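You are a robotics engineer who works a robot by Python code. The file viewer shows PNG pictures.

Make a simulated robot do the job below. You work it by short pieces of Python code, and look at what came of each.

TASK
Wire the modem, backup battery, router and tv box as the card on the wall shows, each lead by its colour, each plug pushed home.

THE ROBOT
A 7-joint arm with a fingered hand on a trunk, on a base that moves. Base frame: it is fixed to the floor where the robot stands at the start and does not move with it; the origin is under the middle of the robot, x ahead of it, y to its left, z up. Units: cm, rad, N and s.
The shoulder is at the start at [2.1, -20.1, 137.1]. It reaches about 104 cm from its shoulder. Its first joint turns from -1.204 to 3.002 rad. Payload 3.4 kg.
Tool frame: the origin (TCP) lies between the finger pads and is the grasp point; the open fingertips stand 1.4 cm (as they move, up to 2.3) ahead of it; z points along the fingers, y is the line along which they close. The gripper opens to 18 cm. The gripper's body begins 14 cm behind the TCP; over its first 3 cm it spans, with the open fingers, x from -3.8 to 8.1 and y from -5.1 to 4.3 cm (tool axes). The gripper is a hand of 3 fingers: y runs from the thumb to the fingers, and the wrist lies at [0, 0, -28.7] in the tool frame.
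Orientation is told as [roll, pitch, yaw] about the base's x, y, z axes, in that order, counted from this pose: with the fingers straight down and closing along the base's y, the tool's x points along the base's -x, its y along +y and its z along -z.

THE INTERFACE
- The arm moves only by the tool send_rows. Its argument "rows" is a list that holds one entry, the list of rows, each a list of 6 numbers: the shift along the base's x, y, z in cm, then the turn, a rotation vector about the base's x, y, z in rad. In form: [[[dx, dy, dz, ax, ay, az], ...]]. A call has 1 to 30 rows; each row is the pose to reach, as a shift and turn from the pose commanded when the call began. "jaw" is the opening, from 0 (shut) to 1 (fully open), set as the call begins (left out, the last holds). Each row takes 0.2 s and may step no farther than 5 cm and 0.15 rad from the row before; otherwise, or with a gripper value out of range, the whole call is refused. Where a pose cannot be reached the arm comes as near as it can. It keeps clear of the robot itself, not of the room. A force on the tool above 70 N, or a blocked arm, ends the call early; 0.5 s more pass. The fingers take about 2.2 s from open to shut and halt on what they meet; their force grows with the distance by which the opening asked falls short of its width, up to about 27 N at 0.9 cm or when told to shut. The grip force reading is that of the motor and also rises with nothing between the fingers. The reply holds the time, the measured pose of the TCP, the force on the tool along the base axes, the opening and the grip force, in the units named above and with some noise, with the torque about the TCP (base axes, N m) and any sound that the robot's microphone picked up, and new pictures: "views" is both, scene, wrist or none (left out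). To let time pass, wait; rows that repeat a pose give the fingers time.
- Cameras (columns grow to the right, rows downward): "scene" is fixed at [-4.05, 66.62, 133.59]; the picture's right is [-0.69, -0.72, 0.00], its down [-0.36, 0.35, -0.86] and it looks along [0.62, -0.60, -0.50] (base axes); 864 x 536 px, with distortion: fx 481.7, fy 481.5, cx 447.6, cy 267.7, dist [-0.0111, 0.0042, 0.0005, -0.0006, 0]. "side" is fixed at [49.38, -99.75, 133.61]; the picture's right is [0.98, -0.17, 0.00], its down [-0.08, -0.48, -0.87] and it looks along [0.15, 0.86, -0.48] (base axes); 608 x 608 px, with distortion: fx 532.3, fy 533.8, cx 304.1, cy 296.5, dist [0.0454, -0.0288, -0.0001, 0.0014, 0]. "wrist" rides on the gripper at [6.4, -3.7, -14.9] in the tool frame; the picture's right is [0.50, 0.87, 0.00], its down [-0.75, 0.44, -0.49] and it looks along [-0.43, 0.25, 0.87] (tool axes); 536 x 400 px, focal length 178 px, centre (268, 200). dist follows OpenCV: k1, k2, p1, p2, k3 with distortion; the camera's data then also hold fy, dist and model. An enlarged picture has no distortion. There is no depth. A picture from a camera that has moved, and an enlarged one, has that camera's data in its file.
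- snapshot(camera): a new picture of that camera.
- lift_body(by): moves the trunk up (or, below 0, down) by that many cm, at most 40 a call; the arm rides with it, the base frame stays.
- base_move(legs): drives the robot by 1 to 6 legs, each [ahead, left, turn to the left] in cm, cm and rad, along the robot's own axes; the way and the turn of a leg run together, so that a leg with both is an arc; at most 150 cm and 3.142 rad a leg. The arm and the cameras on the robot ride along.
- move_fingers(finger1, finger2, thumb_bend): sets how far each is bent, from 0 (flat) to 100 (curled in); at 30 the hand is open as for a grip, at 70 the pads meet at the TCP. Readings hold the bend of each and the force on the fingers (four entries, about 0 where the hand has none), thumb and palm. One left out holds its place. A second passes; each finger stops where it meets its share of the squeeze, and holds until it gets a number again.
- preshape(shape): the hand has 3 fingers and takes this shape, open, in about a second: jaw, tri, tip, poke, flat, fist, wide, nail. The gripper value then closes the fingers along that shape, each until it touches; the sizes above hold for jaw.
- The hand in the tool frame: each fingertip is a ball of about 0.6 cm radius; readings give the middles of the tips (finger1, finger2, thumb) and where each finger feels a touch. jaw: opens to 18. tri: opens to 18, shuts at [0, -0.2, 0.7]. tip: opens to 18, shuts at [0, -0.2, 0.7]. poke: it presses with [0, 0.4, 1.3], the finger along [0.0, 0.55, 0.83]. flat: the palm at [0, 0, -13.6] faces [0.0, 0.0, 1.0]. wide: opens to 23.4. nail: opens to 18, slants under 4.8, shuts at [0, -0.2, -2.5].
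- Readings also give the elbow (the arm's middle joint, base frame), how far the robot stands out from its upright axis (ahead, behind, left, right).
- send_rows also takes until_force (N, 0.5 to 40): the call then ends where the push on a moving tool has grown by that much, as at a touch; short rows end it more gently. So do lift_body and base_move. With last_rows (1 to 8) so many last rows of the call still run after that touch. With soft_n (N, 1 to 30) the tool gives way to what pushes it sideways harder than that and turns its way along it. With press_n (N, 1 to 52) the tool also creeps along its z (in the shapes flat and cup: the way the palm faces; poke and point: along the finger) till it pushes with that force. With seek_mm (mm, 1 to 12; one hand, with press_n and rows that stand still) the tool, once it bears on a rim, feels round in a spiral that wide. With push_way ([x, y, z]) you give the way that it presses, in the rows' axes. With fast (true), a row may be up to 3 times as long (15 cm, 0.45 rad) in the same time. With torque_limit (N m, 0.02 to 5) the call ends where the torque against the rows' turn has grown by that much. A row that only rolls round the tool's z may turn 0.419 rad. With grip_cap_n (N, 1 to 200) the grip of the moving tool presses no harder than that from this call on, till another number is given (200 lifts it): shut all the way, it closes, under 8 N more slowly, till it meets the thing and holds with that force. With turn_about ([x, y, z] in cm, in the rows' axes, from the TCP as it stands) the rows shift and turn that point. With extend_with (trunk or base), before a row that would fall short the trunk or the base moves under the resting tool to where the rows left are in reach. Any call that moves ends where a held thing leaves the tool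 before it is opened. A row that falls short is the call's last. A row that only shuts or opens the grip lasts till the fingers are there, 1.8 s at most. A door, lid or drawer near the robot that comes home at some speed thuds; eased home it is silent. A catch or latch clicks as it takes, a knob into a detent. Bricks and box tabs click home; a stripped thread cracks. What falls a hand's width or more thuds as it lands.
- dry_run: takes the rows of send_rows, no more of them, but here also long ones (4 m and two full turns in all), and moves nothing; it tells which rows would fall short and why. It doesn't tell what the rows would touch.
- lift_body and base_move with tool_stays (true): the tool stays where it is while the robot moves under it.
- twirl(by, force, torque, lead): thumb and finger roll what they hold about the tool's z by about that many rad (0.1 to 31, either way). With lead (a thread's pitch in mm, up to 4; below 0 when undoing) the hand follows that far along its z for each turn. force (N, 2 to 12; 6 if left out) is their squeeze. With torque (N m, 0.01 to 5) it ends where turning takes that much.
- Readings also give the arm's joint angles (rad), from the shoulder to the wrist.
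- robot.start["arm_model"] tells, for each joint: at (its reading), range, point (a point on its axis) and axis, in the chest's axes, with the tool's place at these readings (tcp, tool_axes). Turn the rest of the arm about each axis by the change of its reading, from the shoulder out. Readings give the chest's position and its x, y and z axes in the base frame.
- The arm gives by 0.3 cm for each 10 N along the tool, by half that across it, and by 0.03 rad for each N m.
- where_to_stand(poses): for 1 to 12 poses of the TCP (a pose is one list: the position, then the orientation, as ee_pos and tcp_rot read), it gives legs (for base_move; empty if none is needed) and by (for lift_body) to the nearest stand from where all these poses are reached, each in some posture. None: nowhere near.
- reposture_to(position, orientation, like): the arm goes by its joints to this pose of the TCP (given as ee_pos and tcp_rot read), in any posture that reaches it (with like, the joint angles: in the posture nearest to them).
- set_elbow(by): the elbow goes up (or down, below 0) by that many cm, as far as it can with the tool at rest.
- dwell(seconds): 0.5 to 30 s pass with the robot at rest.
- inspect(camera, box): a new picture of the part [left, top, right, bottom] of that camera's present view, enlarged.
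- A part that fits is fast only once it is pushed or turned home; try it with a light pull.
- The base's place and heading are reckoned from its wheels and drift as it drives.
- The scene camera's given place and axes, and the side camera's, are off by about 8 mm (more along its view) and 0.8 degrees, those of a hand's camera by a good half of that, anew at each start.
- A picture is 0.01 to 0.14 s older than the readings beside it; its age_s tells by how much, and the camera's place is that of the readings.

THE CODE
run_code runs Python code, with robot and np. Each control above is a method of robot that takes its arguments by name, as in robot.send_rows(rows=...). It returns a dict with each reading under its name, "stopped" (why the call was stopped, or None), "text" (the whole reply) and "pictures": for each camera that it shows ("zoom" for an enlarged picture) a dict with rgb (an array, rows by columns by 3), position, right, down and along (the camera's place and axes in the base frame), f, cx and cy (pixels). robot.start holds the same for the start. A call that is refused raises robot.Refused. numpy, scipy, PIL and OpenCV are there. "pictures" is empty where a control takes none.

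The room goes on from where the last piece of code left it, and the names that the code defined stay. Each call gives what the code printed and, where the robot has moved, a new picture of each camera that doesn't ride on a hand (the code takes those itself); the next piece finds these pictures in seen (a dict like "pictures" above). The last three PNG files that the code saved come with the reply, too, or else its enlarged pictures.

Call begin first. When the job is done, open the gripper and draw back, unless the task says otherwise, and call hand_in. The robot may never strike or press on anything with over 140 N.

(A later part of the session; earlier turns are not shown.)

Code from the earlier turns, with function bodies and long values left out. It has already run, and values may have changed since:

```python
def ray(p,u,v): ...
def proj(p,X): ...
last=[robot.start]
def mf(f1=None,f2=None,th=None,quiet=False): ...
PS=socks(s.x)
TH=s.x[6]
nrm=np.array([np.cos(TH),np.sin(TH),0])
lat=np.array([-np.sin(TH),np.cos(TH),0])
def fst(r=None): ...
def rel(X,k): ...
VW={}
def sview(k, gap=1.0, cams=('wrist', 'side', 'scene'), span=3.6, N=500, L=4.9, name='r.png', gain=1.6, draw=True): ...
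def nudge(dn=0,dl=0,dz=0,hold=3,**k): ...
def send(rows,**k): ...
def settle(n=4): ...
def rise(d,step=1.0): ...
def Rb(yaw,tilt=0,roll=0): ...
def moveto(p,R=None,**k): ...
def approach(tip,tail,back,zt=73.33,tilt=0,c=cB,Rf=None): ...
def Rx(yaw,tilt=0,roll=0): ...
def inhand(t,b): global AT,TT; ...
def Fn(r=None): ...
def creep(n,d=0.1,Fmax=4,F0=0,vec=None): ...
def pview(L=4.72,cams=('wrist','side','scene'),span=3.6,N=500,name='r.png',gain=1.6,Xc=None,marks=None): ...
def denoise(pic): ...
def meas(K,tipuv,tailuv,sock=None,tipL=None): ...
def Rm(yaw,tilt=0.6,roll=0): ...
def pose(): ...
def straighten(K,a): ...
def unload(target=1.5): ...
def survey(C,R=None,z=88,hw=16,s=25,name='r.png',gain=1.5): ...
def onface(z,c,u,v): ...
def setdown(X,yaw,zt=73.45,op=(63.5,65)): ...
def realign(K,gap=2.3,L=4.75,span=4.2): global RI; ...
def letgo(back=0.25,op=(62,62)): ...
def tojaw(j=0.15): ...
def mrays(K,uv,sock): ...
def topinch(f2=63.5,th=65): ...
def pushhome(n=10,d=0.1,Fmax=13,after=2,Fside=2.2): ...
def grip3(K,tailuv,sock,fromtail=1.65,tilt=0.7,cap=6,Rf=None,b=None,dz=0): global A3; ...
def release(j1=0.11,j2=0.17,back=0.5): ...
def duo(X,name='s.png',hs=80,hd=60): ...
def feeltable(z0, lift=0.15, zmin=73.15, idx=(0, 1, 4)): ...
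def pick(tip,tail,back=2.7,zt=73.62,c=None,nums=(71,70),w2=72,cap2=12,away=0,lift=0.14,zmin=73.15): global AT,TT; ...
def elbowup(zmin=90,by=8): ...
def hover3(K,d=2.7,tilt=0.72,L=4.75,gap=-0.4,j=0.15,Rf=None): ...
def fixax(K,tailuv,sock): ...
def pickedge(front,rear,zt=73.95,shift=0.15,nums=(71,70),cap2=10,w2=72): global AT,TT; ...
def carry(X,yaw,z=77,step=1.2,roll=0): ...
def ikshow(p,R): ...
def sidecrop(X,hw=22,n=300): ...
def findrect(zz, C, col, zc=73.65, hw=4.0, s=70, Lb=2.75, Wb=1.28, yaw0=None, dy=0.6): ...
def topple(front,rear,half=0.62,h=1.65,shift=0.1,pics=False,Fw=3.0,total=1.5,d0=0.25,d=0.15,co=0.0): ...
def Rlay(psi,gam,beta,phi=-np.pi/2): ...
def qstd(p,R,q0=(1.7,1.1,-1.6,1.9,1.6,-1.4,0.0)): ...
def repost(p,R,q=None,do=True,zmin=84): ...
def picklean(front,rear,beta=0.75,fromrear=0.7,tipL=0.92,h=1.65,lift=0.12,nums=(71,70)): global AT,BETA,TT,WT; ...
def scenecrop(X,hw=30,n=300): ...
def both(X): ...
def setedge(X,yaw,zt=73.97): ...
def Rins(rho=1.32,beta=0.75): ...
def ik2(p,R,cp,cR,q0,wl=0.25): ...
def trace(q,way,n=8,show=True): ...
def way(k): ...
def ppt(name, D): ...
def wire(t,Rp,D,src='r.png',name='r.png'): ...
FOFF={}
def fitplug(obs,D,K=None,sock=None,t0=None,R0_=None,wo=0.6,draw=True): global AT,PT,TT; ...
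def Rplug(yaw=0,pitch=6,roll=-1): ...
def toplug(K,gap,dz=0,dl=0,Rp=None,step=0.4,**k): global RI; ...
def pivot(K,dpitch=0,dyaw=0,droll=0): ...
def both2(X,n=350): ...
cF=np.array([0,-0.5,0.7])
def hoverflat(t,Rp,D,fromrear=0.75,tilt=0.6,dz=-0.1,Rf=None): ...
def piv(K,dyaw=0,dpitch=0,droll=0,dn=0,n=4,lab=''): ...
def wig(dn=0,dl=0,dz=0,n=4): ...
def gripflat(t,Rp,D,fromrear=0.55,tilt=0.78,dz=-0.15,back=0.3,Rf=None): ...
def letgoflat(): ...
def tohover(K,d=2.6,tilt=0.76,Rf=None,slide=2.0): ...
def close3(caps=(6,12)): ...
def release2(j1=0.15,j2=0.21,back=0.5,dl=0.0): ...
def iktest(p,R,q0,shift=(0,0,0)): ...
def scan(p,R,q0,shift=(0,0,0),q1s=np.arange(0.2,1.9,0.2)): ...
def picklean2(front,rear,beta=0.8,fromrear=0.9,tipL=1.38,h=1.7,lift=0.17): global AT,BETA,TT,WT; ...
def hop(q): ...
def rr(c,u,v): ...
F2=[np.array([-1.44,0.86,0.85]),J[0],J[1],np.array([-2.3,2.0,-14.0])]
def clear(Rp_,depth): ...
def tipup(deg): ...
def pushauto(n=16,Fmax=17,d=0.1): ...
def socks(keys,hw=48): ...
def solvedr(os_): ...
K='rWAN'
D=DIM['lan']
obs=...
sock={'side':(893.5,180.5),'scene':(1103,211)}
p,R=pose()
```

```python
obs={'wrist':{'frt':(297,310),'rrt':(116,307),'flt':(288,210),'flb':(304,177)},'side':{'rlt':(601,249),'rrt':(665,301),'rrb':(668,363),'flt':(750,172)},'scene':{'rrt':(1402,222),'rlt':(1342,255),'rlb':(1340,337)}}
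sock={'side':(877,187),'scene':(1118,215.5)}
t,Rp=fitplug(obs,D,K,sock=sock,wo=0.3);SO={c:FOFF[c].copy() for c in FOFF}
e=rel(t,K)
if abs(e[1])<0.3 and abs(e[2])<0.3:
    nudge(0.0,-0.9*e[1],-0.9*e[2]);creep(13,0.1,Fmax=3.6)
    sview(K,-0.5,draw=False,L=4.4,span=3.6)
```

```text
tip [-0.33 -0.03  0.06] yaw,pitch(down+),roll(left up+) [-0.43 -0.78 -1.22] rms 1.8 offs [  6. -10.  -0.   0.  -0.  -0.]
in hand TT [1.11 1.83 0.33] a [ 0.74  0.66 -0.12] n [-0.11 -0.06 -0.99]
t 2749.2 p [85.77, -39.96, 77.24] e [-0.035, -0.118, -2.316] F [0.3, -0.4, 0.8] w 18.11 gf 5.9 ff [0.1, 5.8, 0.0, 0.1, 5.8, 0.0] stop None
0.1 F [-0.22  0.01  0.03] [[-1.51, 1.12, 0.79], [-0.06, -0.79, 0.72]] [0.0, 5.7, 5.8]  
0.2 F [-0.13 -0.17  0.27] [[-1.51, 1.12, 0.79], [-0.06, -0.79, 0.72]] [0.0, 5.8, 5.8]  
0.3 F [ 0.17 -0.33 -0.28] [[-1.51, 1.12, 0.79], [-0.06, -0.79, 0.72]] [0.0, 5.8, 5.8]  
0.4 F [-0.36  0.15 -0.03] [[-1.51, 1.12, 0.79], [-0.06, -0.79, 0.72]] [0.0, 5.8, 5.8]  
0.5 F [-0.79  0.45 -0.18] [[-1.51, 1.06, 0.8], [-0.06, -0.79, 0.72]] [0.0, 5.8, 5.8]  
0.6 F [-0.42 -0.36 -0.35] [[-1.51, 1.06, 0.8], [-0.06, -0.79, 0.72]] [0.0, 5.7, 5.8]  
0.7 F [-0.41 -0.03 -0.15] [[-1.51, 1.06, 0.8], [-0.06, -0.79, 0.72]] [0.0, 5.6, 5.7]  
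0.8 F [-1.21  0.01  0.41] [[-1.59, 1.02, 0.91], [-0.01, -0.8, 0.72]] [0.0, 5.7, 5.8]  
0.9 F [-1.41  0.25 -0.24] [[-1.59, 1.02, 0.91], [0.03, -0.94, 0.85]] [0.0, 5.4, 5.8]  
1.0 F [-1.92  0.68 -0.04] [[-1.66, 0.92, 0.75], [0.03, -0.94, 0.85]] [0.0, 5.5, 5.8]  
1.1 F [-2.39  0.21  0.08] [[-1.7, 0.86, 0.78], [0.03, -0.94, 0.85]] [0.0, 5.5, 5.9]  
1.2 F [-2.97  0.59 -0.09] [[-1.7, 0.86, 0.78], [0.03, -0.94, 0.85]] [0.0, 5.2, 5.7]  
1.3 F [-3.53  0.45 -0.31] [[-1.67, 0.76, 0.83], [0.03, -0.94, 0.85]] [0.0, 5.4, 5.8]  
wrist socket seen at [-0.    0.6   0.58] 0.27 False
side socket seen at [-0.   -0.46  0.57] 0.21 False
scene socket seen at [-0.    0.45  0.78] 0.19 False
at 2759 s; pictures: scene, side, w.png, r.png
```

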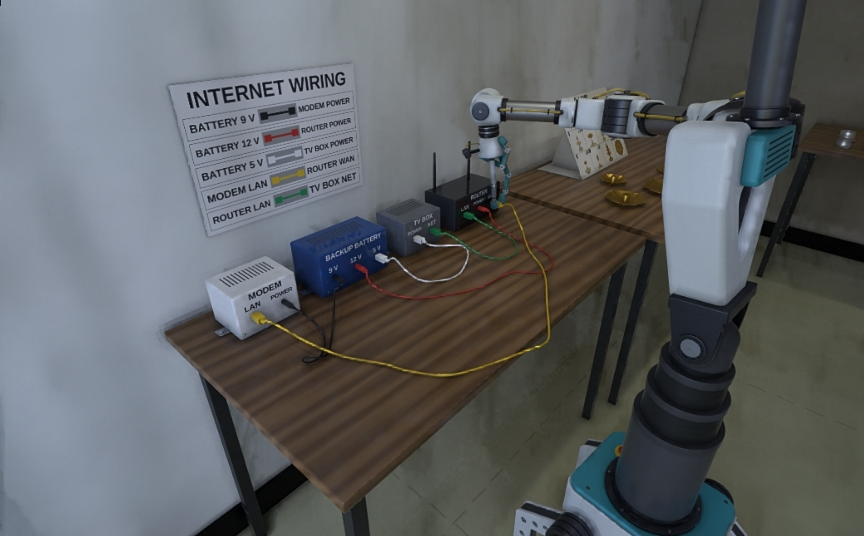

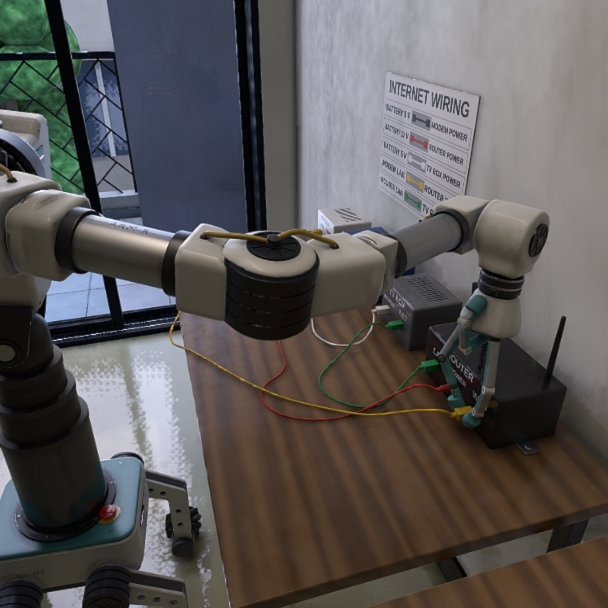

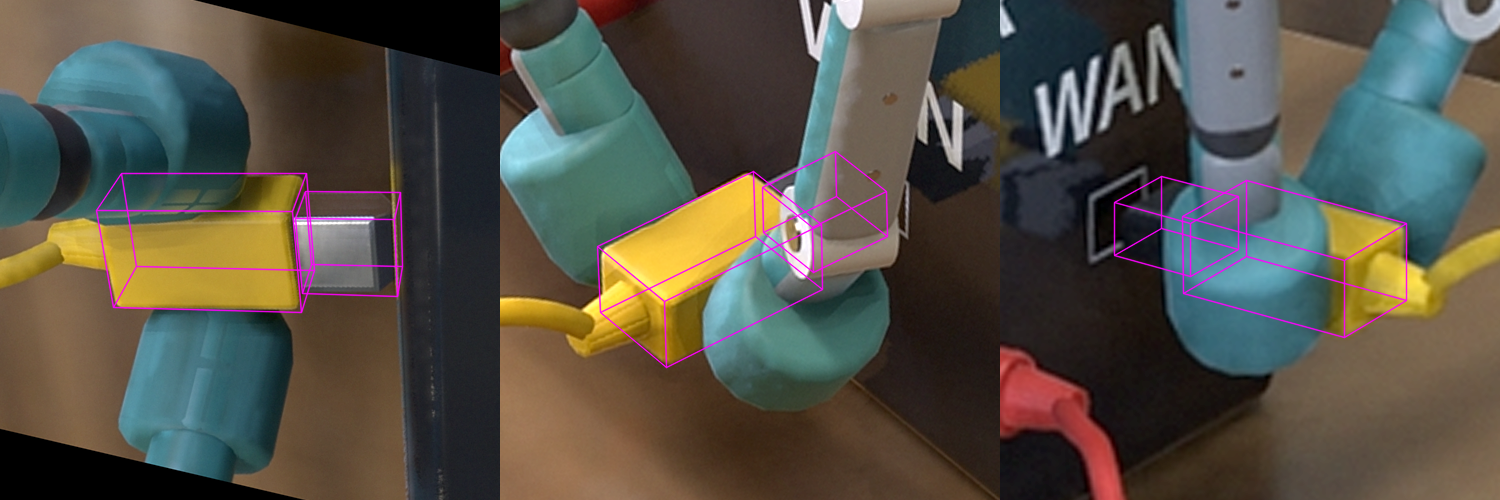

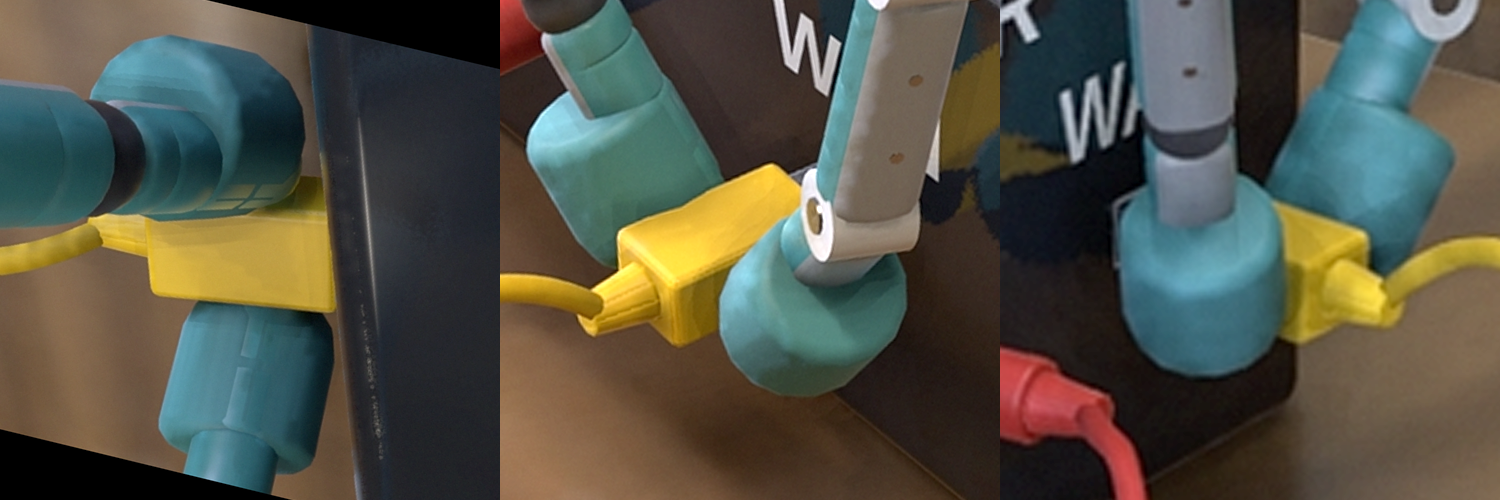

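```python
def sk(c): V,x0=VW[c];return tuple(np.array(proj(V,PS[K]))+[x0,0]+SO[c])
obs={'wrist':{'frt':(335,313),'rrt':(153,295)},'side':{'rlt':(617,233),'rrt':(676,286),'rrb':(679,347),'flt':(775,163)},'scene':{'rrt':(1368,231),'rlt':(1308,260),'rlb':(1305,343)}}
t,Rp=fitplug(obs,D,K,sock={'side':sk('side'),'scene':sk('scene')},wo=0.3,draw=False)
wig(0,-0.1,0.03);creep(3,0.08,Fmax=4.5)
sview(K,-0.5,draw=False,L=4.4,span=3.6)
```

```text
tip [ 0.51 -0.08 -0.04] yaw,pitch(down+),roll(left up+) [-4.49 -0.75 -0.92] rms 2.5 offs [19. -3.  0. -0.  0.  0.]
in hand TT [0.74 1.6  0.47] a [ 0.69  0.71 -0.12] n [-0.12 -0.06 -0.99]
(0, -0.1, 0.03) [-3.93  0.99 -0.22] [0.0, 4.8, 5.6]  
0.08 F [-3.47  0.67  0.23] [[-1.67, 0.76, 0.83], [0.03, -0.94, 0.85]] [0.0, 4.8, 5.5]  
0.16 F [-3.78  0.61 -0.11] [[-1.67, 0.76, 0.83], [0.09, -0.91, 0.79]] [0.0, 4.5, 5.6]  
0.24 F [-4.4   1.47 -0.01] [[-1.67, 0.76, 0.83], [0.09, -0.91, 0.79]] [0.0, 4.6, 5.6]  
wrist socket seen at [-0.   0.6 -0.8] 0.03 False
side socket seen at [-0.   -0.59 -0.8 ] 0.17 False
scene socket seen at [-0.   0.6  0.8] 0.21 False
at 2763 s; pictures: scene, side, r.png
```

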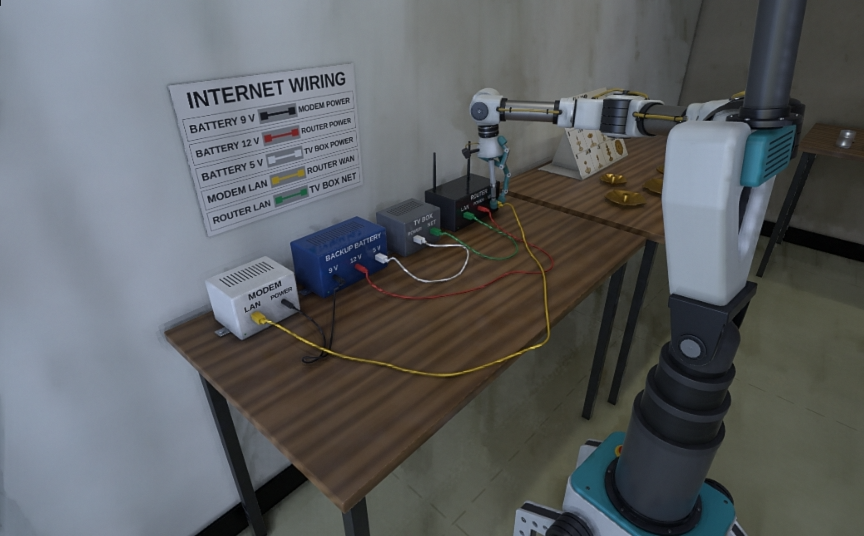

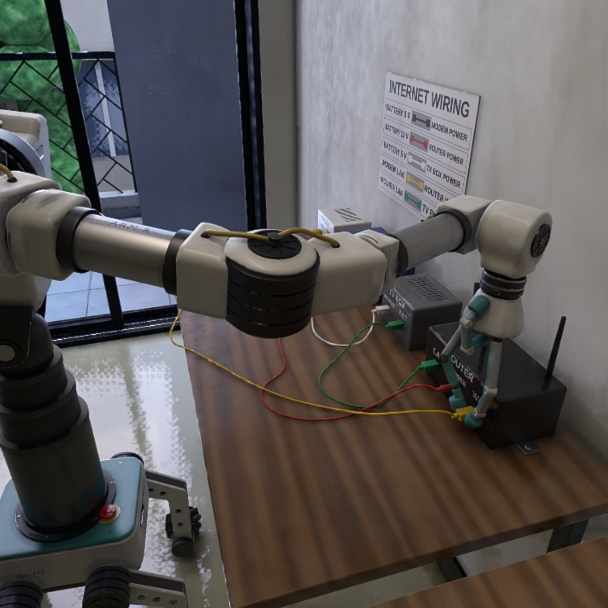

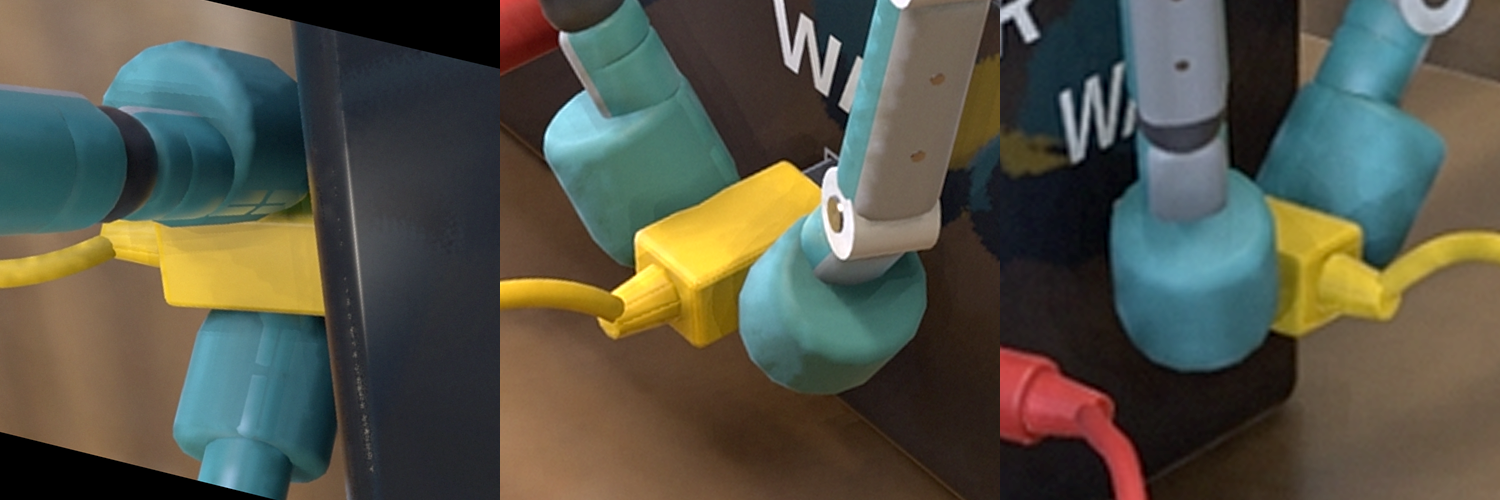

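```python
obs={'side':{'rlt':(634,234),'rrt':(695,285),'rrb':(697,348),'flt':(785,160)},'scene':{'rrt':(1361,223),'rlt':(1303,254),'rlb':(1300,337)}}
t,Rp=fitplug(obs,D,K,sock={'side':sk('side'),'scene':sk('scene')},wo=0.3,draw=False)
unload(-1.0);send([[0]*6]*2,grip_cap_n=6)
mf(None,62,66);mf(None,60,63)
moveto(pose()[0]+[0,0,3]-0.5*nrm,None,step=0.7);moveto(pose()[0]+[0,0,7]-8*nrm,None,step=2)
sview(K,-0.6,L=7,span=6,draw=False)
```

```text
tip [ 0.71 -0.05 -0.07] yaw,pitch(down+),roll(left up+) [-1.99 -0.21 -0.43] rms 2.2 offs [ 0. -0.  0.  0.]
in hand TT [0.8  1.48 0.52] a [ 0.73  0.68 -0.11] n [-0.11 -0.04 -0.99]
backed 0.4 [-0.59  0.23 -0.59] None
[100.0, 62.0, 66.0] [[-2.68, -1.14, -18.66], [-2.03, 1.22, 0.77], [0.08, -1.56, 0.67]] [0.1, 0.1, 0.1, 0.0, 0.0, 0.0] 18.12 0.1 None
[100.0, 60.0, 63.0] [[-2.68, -1.14, -18.66], [-2.53, 1.4, 0.73], [0.03, -2.24, 0.72]] [0.1, 0.0, 0.0, 0.0, 0.0, 0.1] 18.14 0.1 None
t 2769.9 p [86.58, -40.04, 80.06] e [-0.032, -0.116, -2.315] F [-0.5, 0.8, -0.6] w 18.14 gf 0.1 ff [0.1, 0.0, 0.0, 0.1, 0.0, 0.0] stop None
t 2771.8 p [78.3, -40.98, 87.18] e [-0.032, -0.116, -2.315] F [-1.4, 0.7, -0.1] w 18.14 gf 0.1 ff [0.1, 0.0, 0.0, 0.0, 0.0, 0.1] stop None
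wrist socket seen at [-0.  -0.   0.2] 0.32 False
side socket seen at [-0.    0.03 -0.03] 0.29 False
scene socket seen at [-0.   -0.09 -0.02] 0.24 False
at 2772 s; pictures: scene, side, r.png
```

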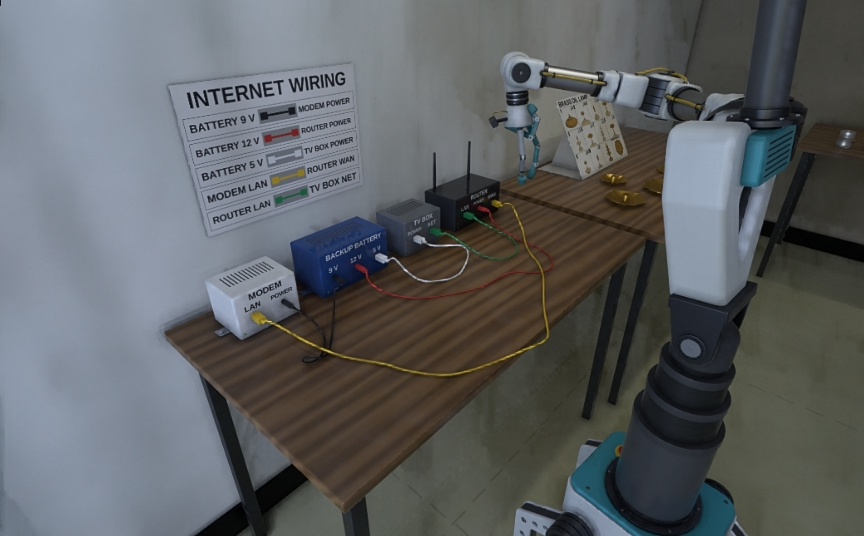

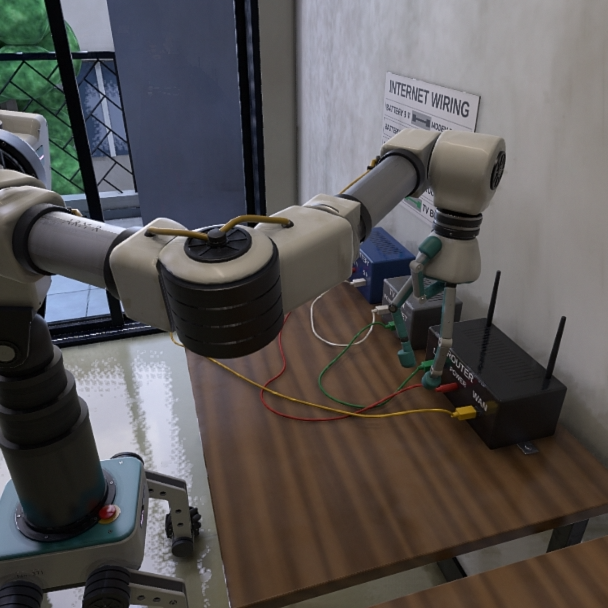

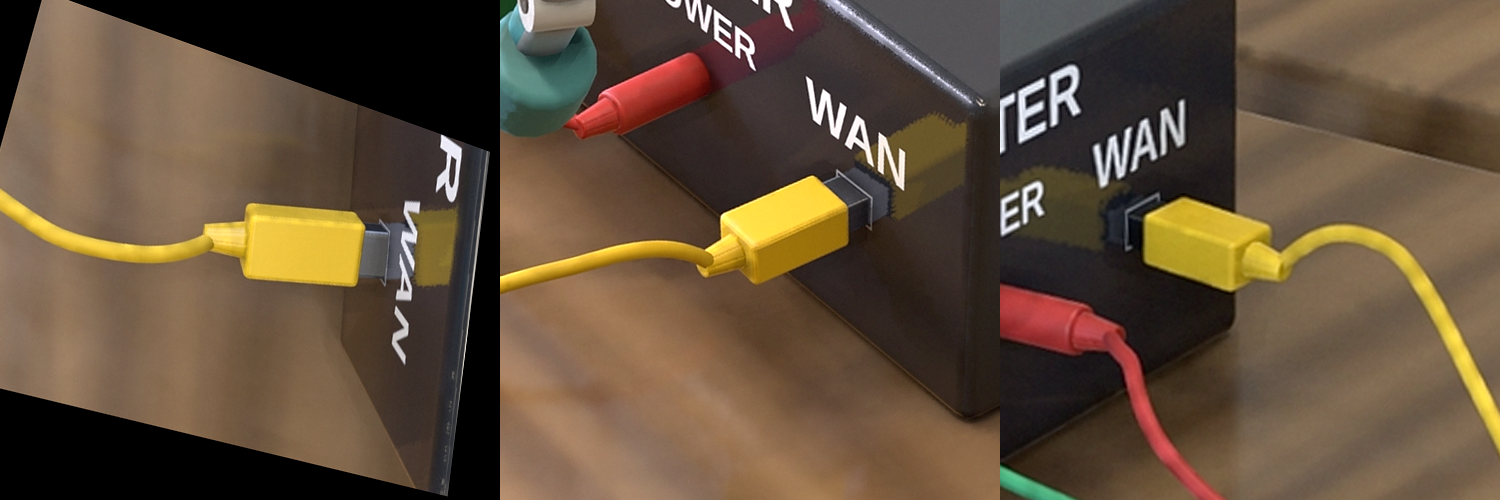

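```python
P0=PS[K]-11.5*nrm;P0[2]=90
moveto(P0,Rb(1.3,0.3),step=2,astep=0.1)
moveto(P0,Rm(TH,0.75),step=2,astep=0.1);print(last[0]['joint angles'],last[0]['elbow'])
tojaw(0.2)
R=Rm(TH,0.76);G=PS[K]-2.6*nrm
moveto(G-R@cF+[0,0,7]-4*nrm,R);settle(2);moveto(G-R@cF+[0,0,3.9]-0.8*nrm,R,step=1);print(last[0]['joint angles'],last[0]['elbow'])
sview(K,-0.7,draw=False,L=4.6)
```

```text
t 2775.1 p [76.75, -41.66, 90.19] e [0.145, 0.264, -1.331] F [0.4, 0.3, 0.6] w 18.14 gf 0.1 ff [0.0, 0.1, 0.1, 0.0, 0.1, 0.0] stop None
t 2779.3 p [76.9, -41.77, 89.95] e [-0.002, -0.752, 0.111] F [0.2, 0.6, 0.4] w 18.14 gf 0.0 ff [0.1, 0.1, 0.0, 0.0, 0.0, 0.0] stop None
[1.433, 1.34, -1.45, 2.361, 0.759, -1.094, -0.476] [31.16, -69.31, 110.18]
   [62.0, 62.0, 62.0] [[2.12, 1.24, 0.74], [-2.09, 1.16, 0.69], [0.03, -2.43, 0.8]] [0.0, 0.0, 0.0, 0.0, 0.0, 0.1] None F [0.2, -0.2, -0.4] [76.89, -41.76, 89.96]
t 2784.9 p [81.11, -40.67, 84.27] e [-0.001, -0.76, 0.107] F [0.9, -0.7, 1.2] w 3.41 gf 0.2 ff [0.0, 0.0, 0.0, 0.0, 0.0, 0.0] stop None
t 2787.5 p [84.37, -40.29, 81.02] e [-0.001, -0.757, 0.116] F [0.1, 0.9, -0.6] w 3.41 gf 0.0 ff [0.1, 0.1, 0.0, 0.0, 0.1, 0.0] stop None
[1.335, 1.15, -1.534, 2.077, 0.592, -0.939, -0.445] [36.78, -66.28, 105.92]
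wrist socket seen at [-0.   -0.05  0.62] 0.22 False
side socket seen at [-0.    0.04 -0.03] 0.22 False
scene socket seen at [ 0.   -0.09 -0.03] 0.23 False
at 2788 s; pictures: scene, side, r.png
```

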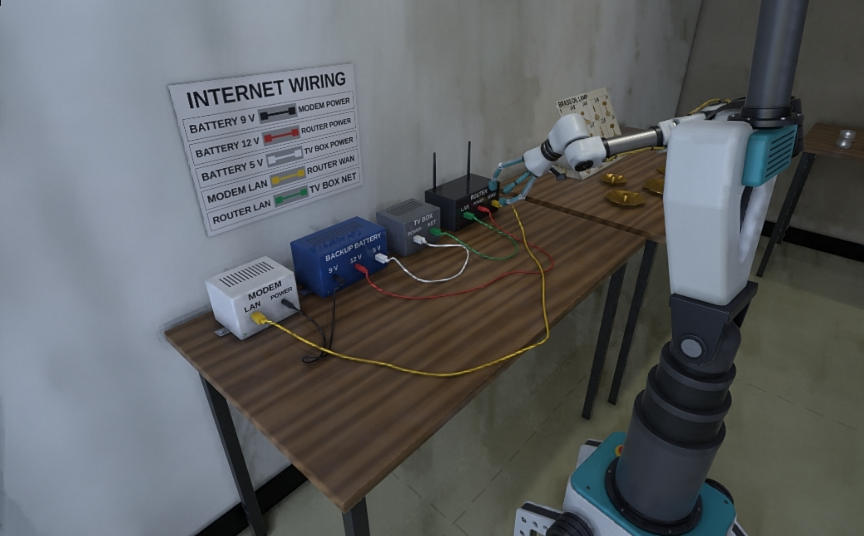

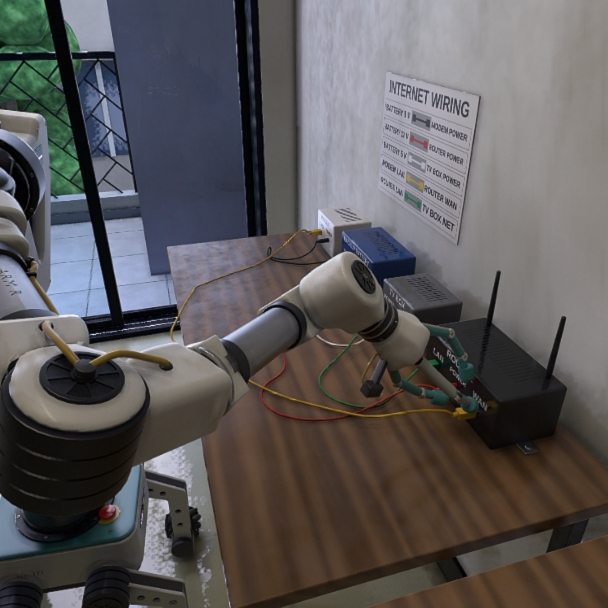

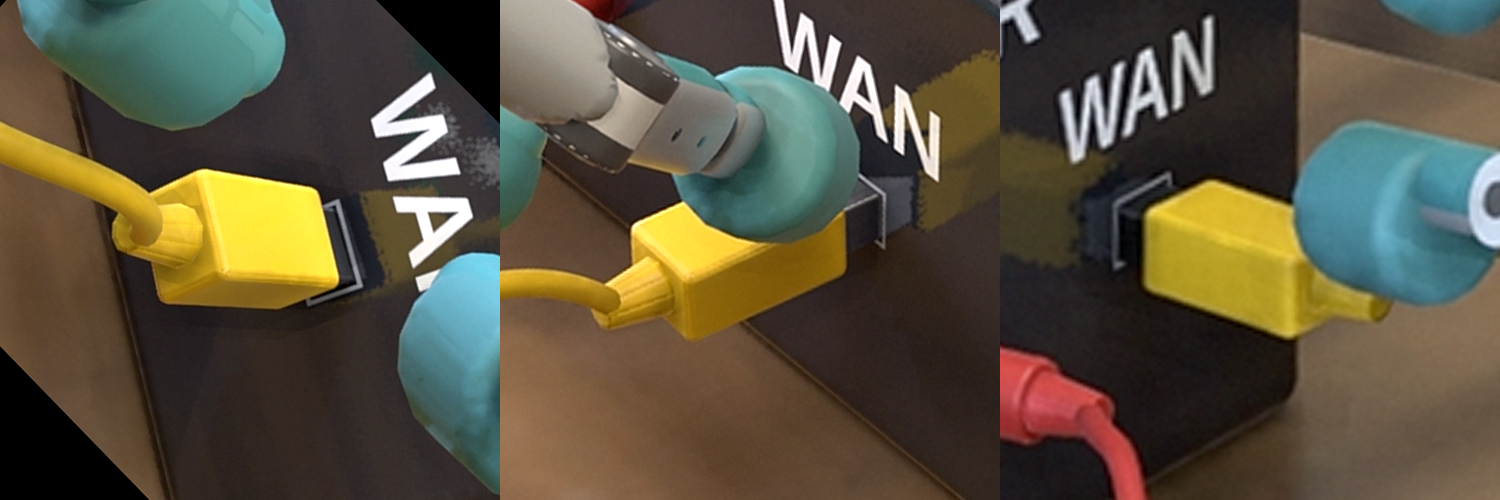

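```python
obs={'wrist':{'flt':(318,188),'frt':(339,285),'rlt':(203,169),'rrt':(222,276),'rrb':(161,303),'frb':(278,308)},'side':{'frb':(846,274),'rrb':(692,341),'rrt':(689,278),'rlt':(631,223)},'scene':{'flt':(1143,211),'flb':(1146,290),'frt':(1212,179),'rlb':(1297,339),'rlt':(1293,260)}}
sock={'wrist':(323,253),'side':sk('side'),'scene':(1142.5,220.5)}
t,Rp=fitplug(obs,D,K,sock=sock,t0=PS[K]+0.7*nrm,draw=False)
V=VW['wrist'][0];a_,d_=ray(V,323,253);e=PS[K]-a_;off=-(e-d_*(e@d_));print('wrist offset',off@nrm,off@lat,off[2])
t2=t+0.8*(off@lat)*lat
G,R=gripflat(t2,Rp,D,tilt=0.77,fromrear=0.65)
send([[0]*6]*3,jaw=0.16);fst()
moveto(G-R@cF,R,step=0.3);fst()
sview(K,-0.7,draw=False,L=4.6)
```

```text
tip [ 0.72 -0.01  0.  ] yaw,pitch(down+),roll(left up+) [-3.73 -1.15 -0.71] rms 2.1 offs [-0. -0.  0. -0.  0.  0.]
in hand TT [-0.3  -0.56  6.34] a [-0.74 -0.07  0.67] n [-0.67  0.02 -0.74]
wrist offset 0.009023475125317744 -0.05639701954284963 -0.0026956014237864423
t 2789.0 p [84.29, -40.07, 79.6] e [-0.005, -0.774, 0.046] F [-1.2, 0.5, 0.5] w 3.41 gf 0.2 ff [0.0, 0.0, 0.1, 0.0, 0.0, 0.2] stop None
t 2790.8 p [84.62, -40.03, 76.86] e [0.005, -0.768, 0.04] F [-0.5, -0.1, 0.0] w 3.41 gf 0.1 ff [0.0, 0.1, 0.0, 0.0, 0.1, 0.0] stop None
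   [62.0, 62.0, 62.0] [[2.13, 1.24, 0.81], [-2.09, 1.16, 0.69], [0.03, -2.51, 0.86]] [0.0, 0.1, 0.0, 0.0, 0.1, 0.0] None F [-0.5, -0.1, 0.0] [84.62, -40.03, 76.86]
   [64.0, 64.0, 63.0] [[1.68, 0.98, 0.7], [-1.79, 0.97, 0.65], [-0.03, -2.07, 0.7]] [0.1, 0.0, 0.0, 0.0, 0.1, 0.1] None F [0.0, 0.6, 0.3] [84.55, -40.02, 76.88]
t 2792.5 p [84.86, -40.08, 76.76] e [-0.001, -0.772, 0.045] F [-0.1, 0.7, 0.5] w 2.94 gf 0.0 ff [0.1, 0.1, 0.1, 0.0, 0.1, 0.1] stop None
   [64.0, 64.0, 63.0] [[1.68, 0.98, 0.7], [-1.79, 0.97, 0.65], [-0.03, -2.07, 0.7]] [0.1, 0.1, 0.1, 0.0, 0.1, 0.1] None F [-0.1, 0.7, 0.5] [84.86, -40.08, 76.76]
wrist socket seen at [-0.   0.6  0.8] 0.25 False
side socket seen at [ 0.    0.03 -0.03] 0.22 False
scene socket seen at [ 0.    0.53 -0.8 ] 0.2 False
at 2793 s; pictures: scene, side, r.png
```

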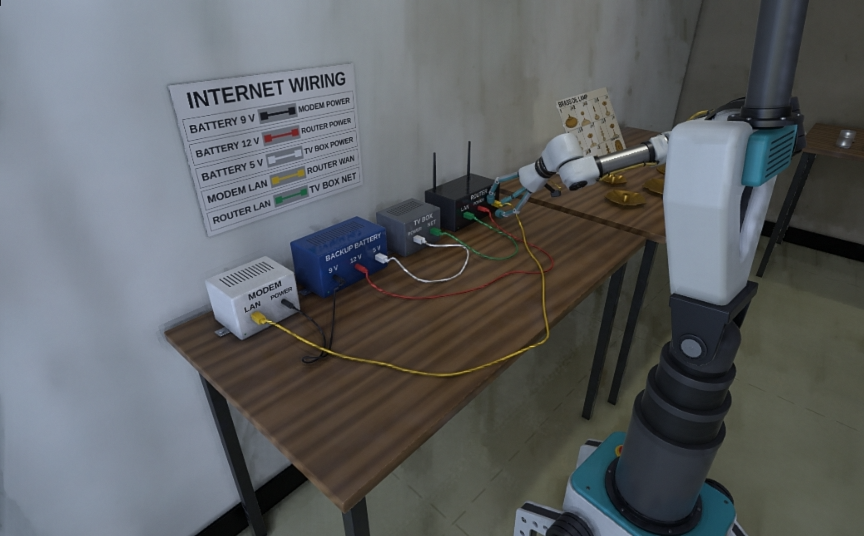

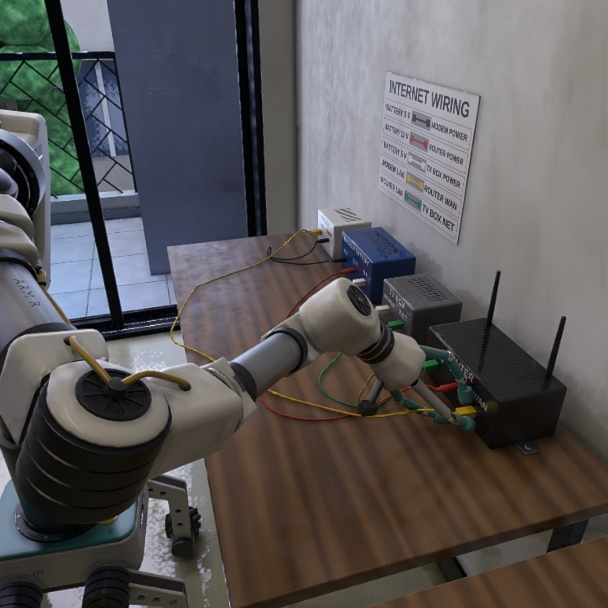

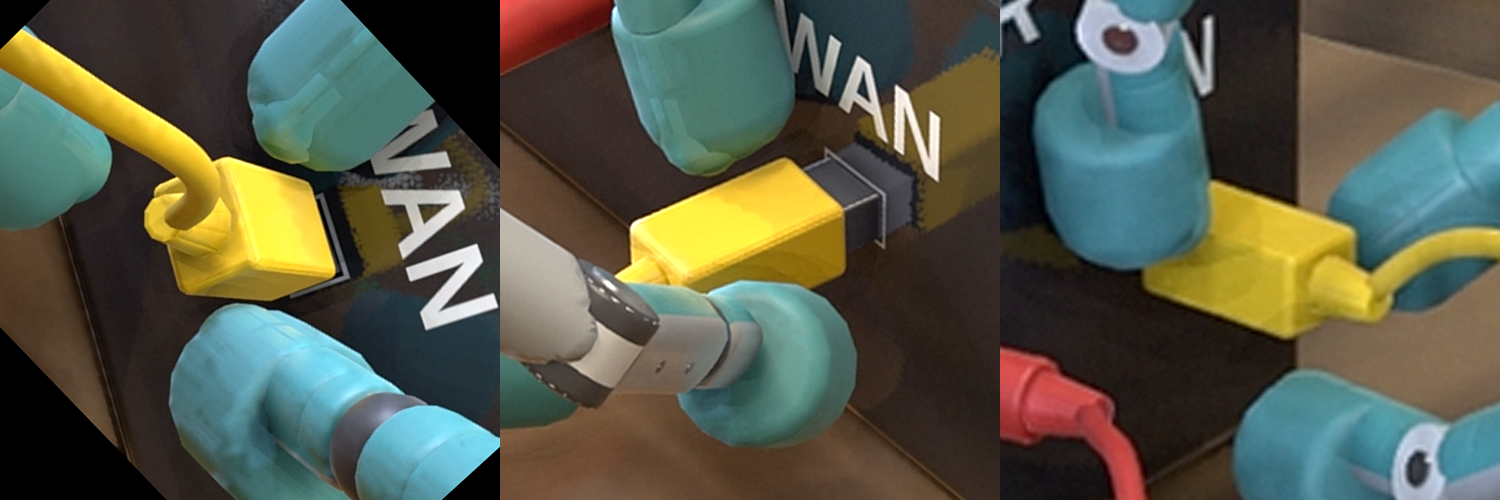

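```python
nudge(0.1,0.06,0.25)
close3((6,12,16))
piv(K,2.5,0,0)
s=pushhome(12,Fmax=12.5,Fside=3.5,after=1)
sview(K,-1.2,draw=False,L=4.6)
```

```text
t 2794.0 p [85.11, -40.14, 77.15] e [-0.003, -0.77, 0.047] F [0.0, -0.9, -0.5] w 2.94 gf 0.0 ff [0.0, 0.0, 0.0, 0.0, 0.0, 0.0] stop None
   [67.0, 67.0, 66.0] [[1.25, 0.73, 0.7], [-1.19, 0.76, 0.61], [0.08, -1.55, 0.69]] [3.4, 3.7, 0.0, 0.0, 3.9, 0.0] [[0.9, 0.61, 0.95], [-1.13, 0.47, 1.13], [0.02, -1.0, 0.66]] F [-2.2, 1.2, 1.3] [85.06, -40.15, 77.19]
[-1.6  -0.1   0.62]
   [67.0, 67.0, 66.0] [[1.25, 0.73, 0.7], [-1.23, 0.71, 0.62], [-0.03, -1.43, 0.7]] [3.6, 5.2, 0.0, 0.0, 4.2, 0.1] [[0.87, 0.74, 0.87], [-1.19, 0.43, 1.3], [-0.03, -0.97, 0.69]] F [-2.1, -0.7, 0.7] [84.9, -40.19, 77.15]
[-1.56 -0.68  0.72]
   [67.0, 67.0, 66.0] [[1.25, 0.73, 0.7], [-1.19, 0.66, 0.68], [-0.03, -1.43, 0.7]] [3.9, 4.5, 0.0, 0.0, 4.3, 0.1] [[0.86, 0.73, 0.84], [-1.1, 0.44, 1.18], [-0.04, -0.99, 0.69]] F [-0.7, -0.4, 1.4] [84.91, -40.19, 77.15]
[-1.49 -0.3   1.16]
(0, -0.018002548473631502, 0.0696) [-0.92 -0.59  0.47] [3.7, 4.3, 3.7]  
 (2.5, 0, 0, 0) [-3.37  0.33  0.33]  
0.1 F [-3.67  0.56  1.47] [[-1.09, 0.69, 0.49], [0.02, -1.31, 0.67]] [4.7, 4.7, 4.7]  
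0.2 F [-5.59  0.72  1.29] [[-1.09, 0.69, 0.49], [0.02, -1.31, 0.67]] [5.4, 5.1, 4.9]  
0.3 F [-5.18  0.92  1.13] [[-1.09, 0.69, 0.49], [0.02, -1.47, 0.64]] [5.4, 4.6, 5.1]  
0.4 F [-7.45  0.03  1.25] [[-0.95, 0.73, 0.59], [0.02, -1.47, 0.64]] [6.1, 4.6, 5.5]  
0.5 F [-8.08 -0.1   2.14] [[-0.95, 0.73, 0.59], [0.02, -1.47, 0.64]] [6.7, 5.6, 5.3]  
0.6 F [-9.89  0.96  1.96] [[-0.95, 0.73, 0.59], [0.02, -1.47, 0.64]] [7.5, 6.2, 5.1]  
0.7 F [-11.43   0.06   2.24] [[-0.95, 0.73, 0.59], [0.02, -1.47, 0.64]] [8.1, 6.3, 5.2]  
0.8 F [-12.31   0.15   3.28] [[-0.95, 0.73, 0.59], [0.02, -1.47, 0.64]] [7.8, 7.8, 6.0]  
0.9 F [-14.95  -0.01   4.05] [[-1.03, 0.62, 0.59], [0.02, -1.47, 0.64]] [8.8, 8.3, 6.4]  
wrist socket seen at [-0.   -0.06  0.77] 0.45 False
side socket seen at [ 0.    0.03 -0.03] 0.21 False
scene socket seen at [-0.   0.6 -0.8] 0.22 False
at 2809 s; pictures: scene, side, r.png
```

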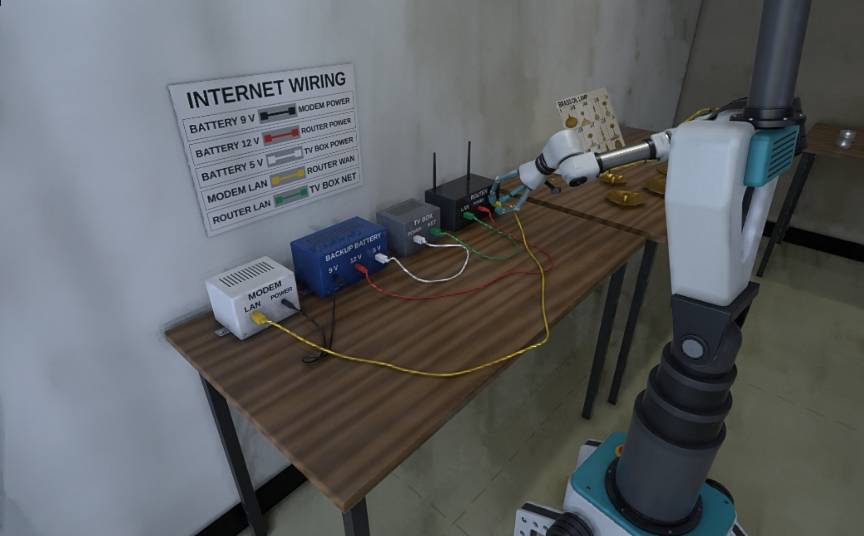

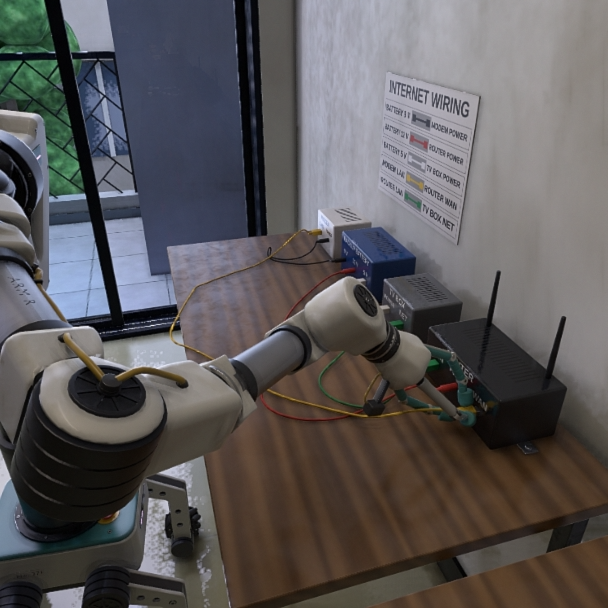

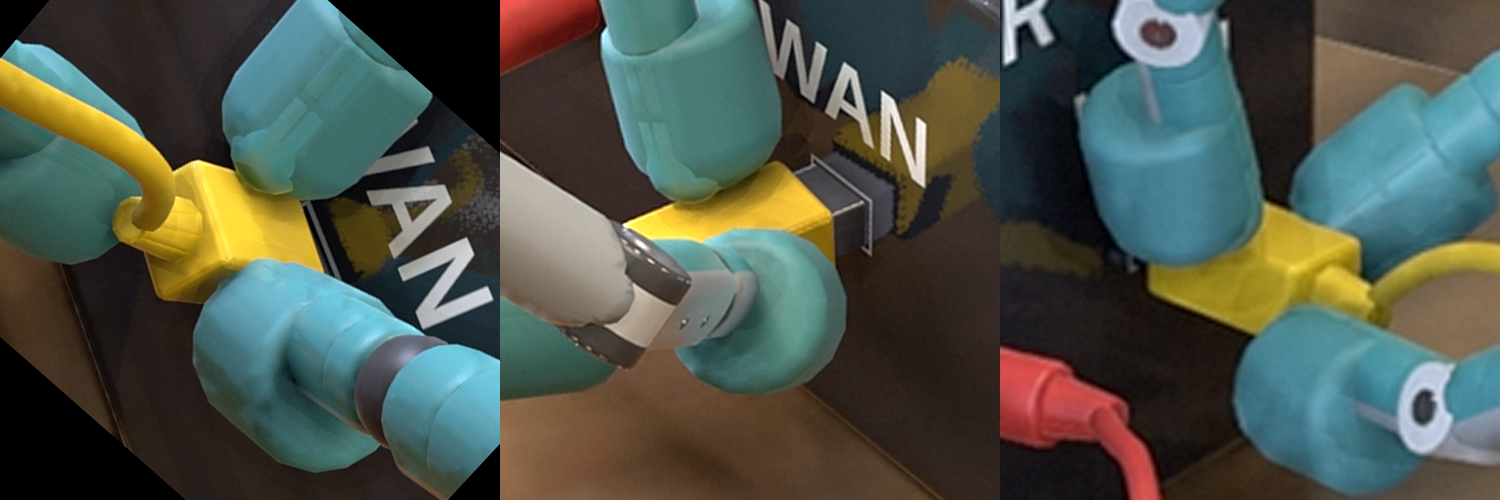

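```python
unload(-1.0);fst()
send([[0]*6]*4,jaw=0.16,grip_cap_n=6);fst()
sview(K,-0.7,draw=False,L=4.6)
```

```text
backed 0.9 [-0.26 -2.11  0.93] None
   [67.0, 67.0, 66.0] [[1.21, 0.69, 0.72], [-1.08, 0.58, 0.65], [0.02, -1.47, 0.64]] [4.9, 3.8, 0.0, 0.0, 4.3, 0.0] [[0.99, 0.62, 0.88], [-1.12, 0.53, 1.29], [0.01, -0.96, 0.76]] F [0.5, -2.0, 0.6] [84.92, -40.1, 77.28]
   [64.0, 64.0, 63.0] [[1.85, 1.03, 0.78], [-1.81, 1.08, 0.78], [0.01, -2.02, 0.76]] [0.0, 0.0, 0.0, 0.0, 0.0, 0.0] None F [0.6, 0.1, -0.1] [85.06, -40.16, 77.15]
wrist socket seen at [-0.    0.6   0.76] 0.34 False
side socket seen at [-0.    0.03 -0.03] 0.22 False
scene socket seen at [-0.    0.6  -0.42] 0.27 False
at 2818 s; pictures: scene, side, r.png
```

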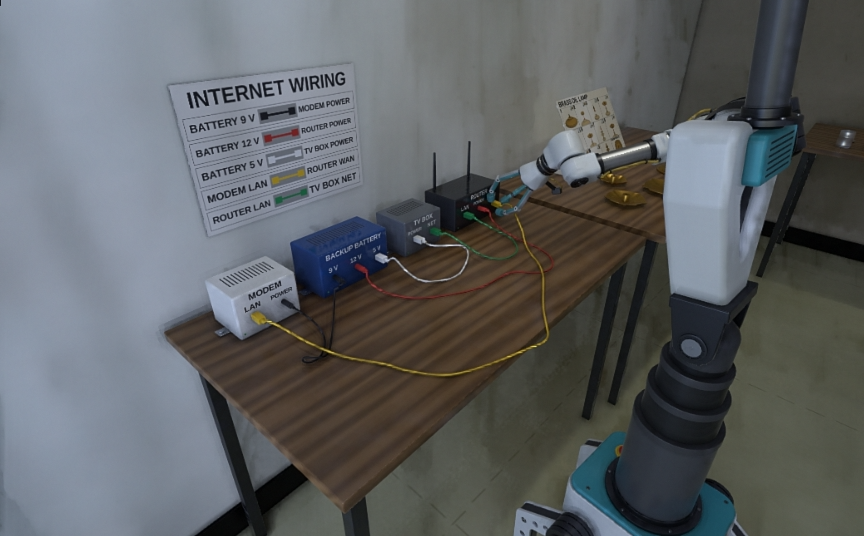

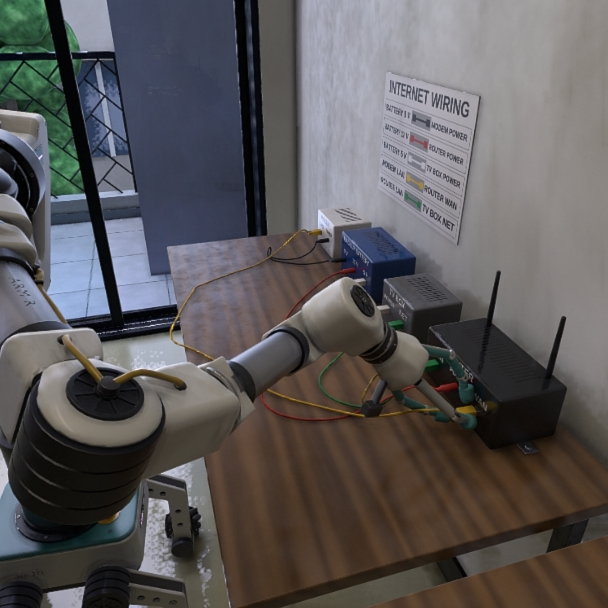

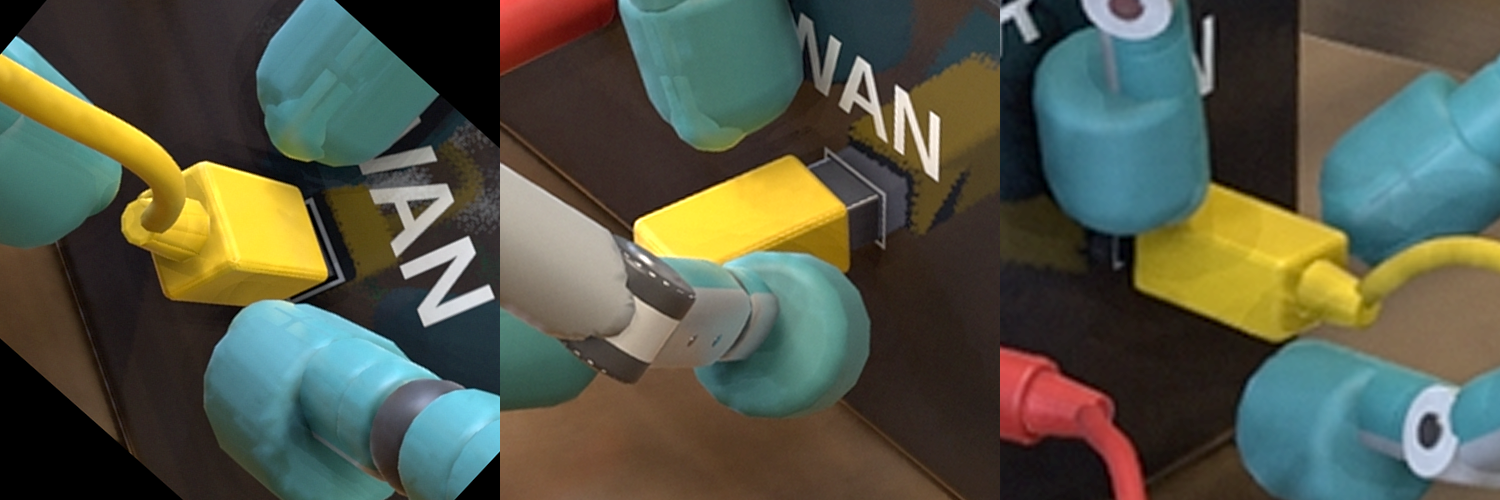

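```python
obs={'wrist':{'rlt':(201,160),'rrt':(233,266),'rrb':(168,299),'frt':(327,277),'flt':(297,187)},'side':{'frt':(848,211),'frb':(850,273),'flt':(793,154),'rlt':(634,222)},'scene':{'flb':(1136,290),'rlb':(1283,343),'rlt':(1280,264),'rrt':(1344,232)}}
t,Rp=fitplug(obs,D,K,sock={'side':sk('side'),'scene':sk('scene')},t0=PS[K]+0.7*nrm,wo=0.3,draw=False)
piv(K,-2,0,0);nudge(0,0.1,-0.33);fst()
sview(K,-0.7,draw=False,L=4.6)
```

```text
tip [ 0.83 -0.1  -0.01] yaw,pitch(down+),roll(left up+) [-6.14 -2.26 -0.68] rms 2.4 offs [-5. -1.  0. -0.  0. -0.]
in hand TT [-2.48 -0.54  3.32] a [-0.74 -0.08  0.67] n [-0.67  0.02 -0.74]
 (-2, 0, 0, 0) [-0.25  0.14 -0.12]  
t 2819.9 p [85.1, -39.9, 76.88] e [0.004, -0.771, 0.049] F [0.0, -0.5, -0.1] w 2.89 gf 0.0 ff [0.1, 0.0, 0.0, 0.1, 0.0, 0.1] stop None
   [64.0, 64.0, 63.0] [[1.85, 1.03, 0.78], [-1.81, 1.08, 0.78], [0.01, -2.02, 0.76]] [0.1, 0.0, 0.0, 0.1, 0.0, 0.1] None F [0.0, -0.5, -0.1] [85.1, -39.9, 76.88]
wrist socket seen at [-0.    0.51  0.8 ] 0.38 False
side socket seen at [-0.    0.03 -0.03] 0.2 False
scene socket seen at [-0.   0.6 -0.8] 0.23 False
at 2820 s; pictures: scene, side, r.png
```

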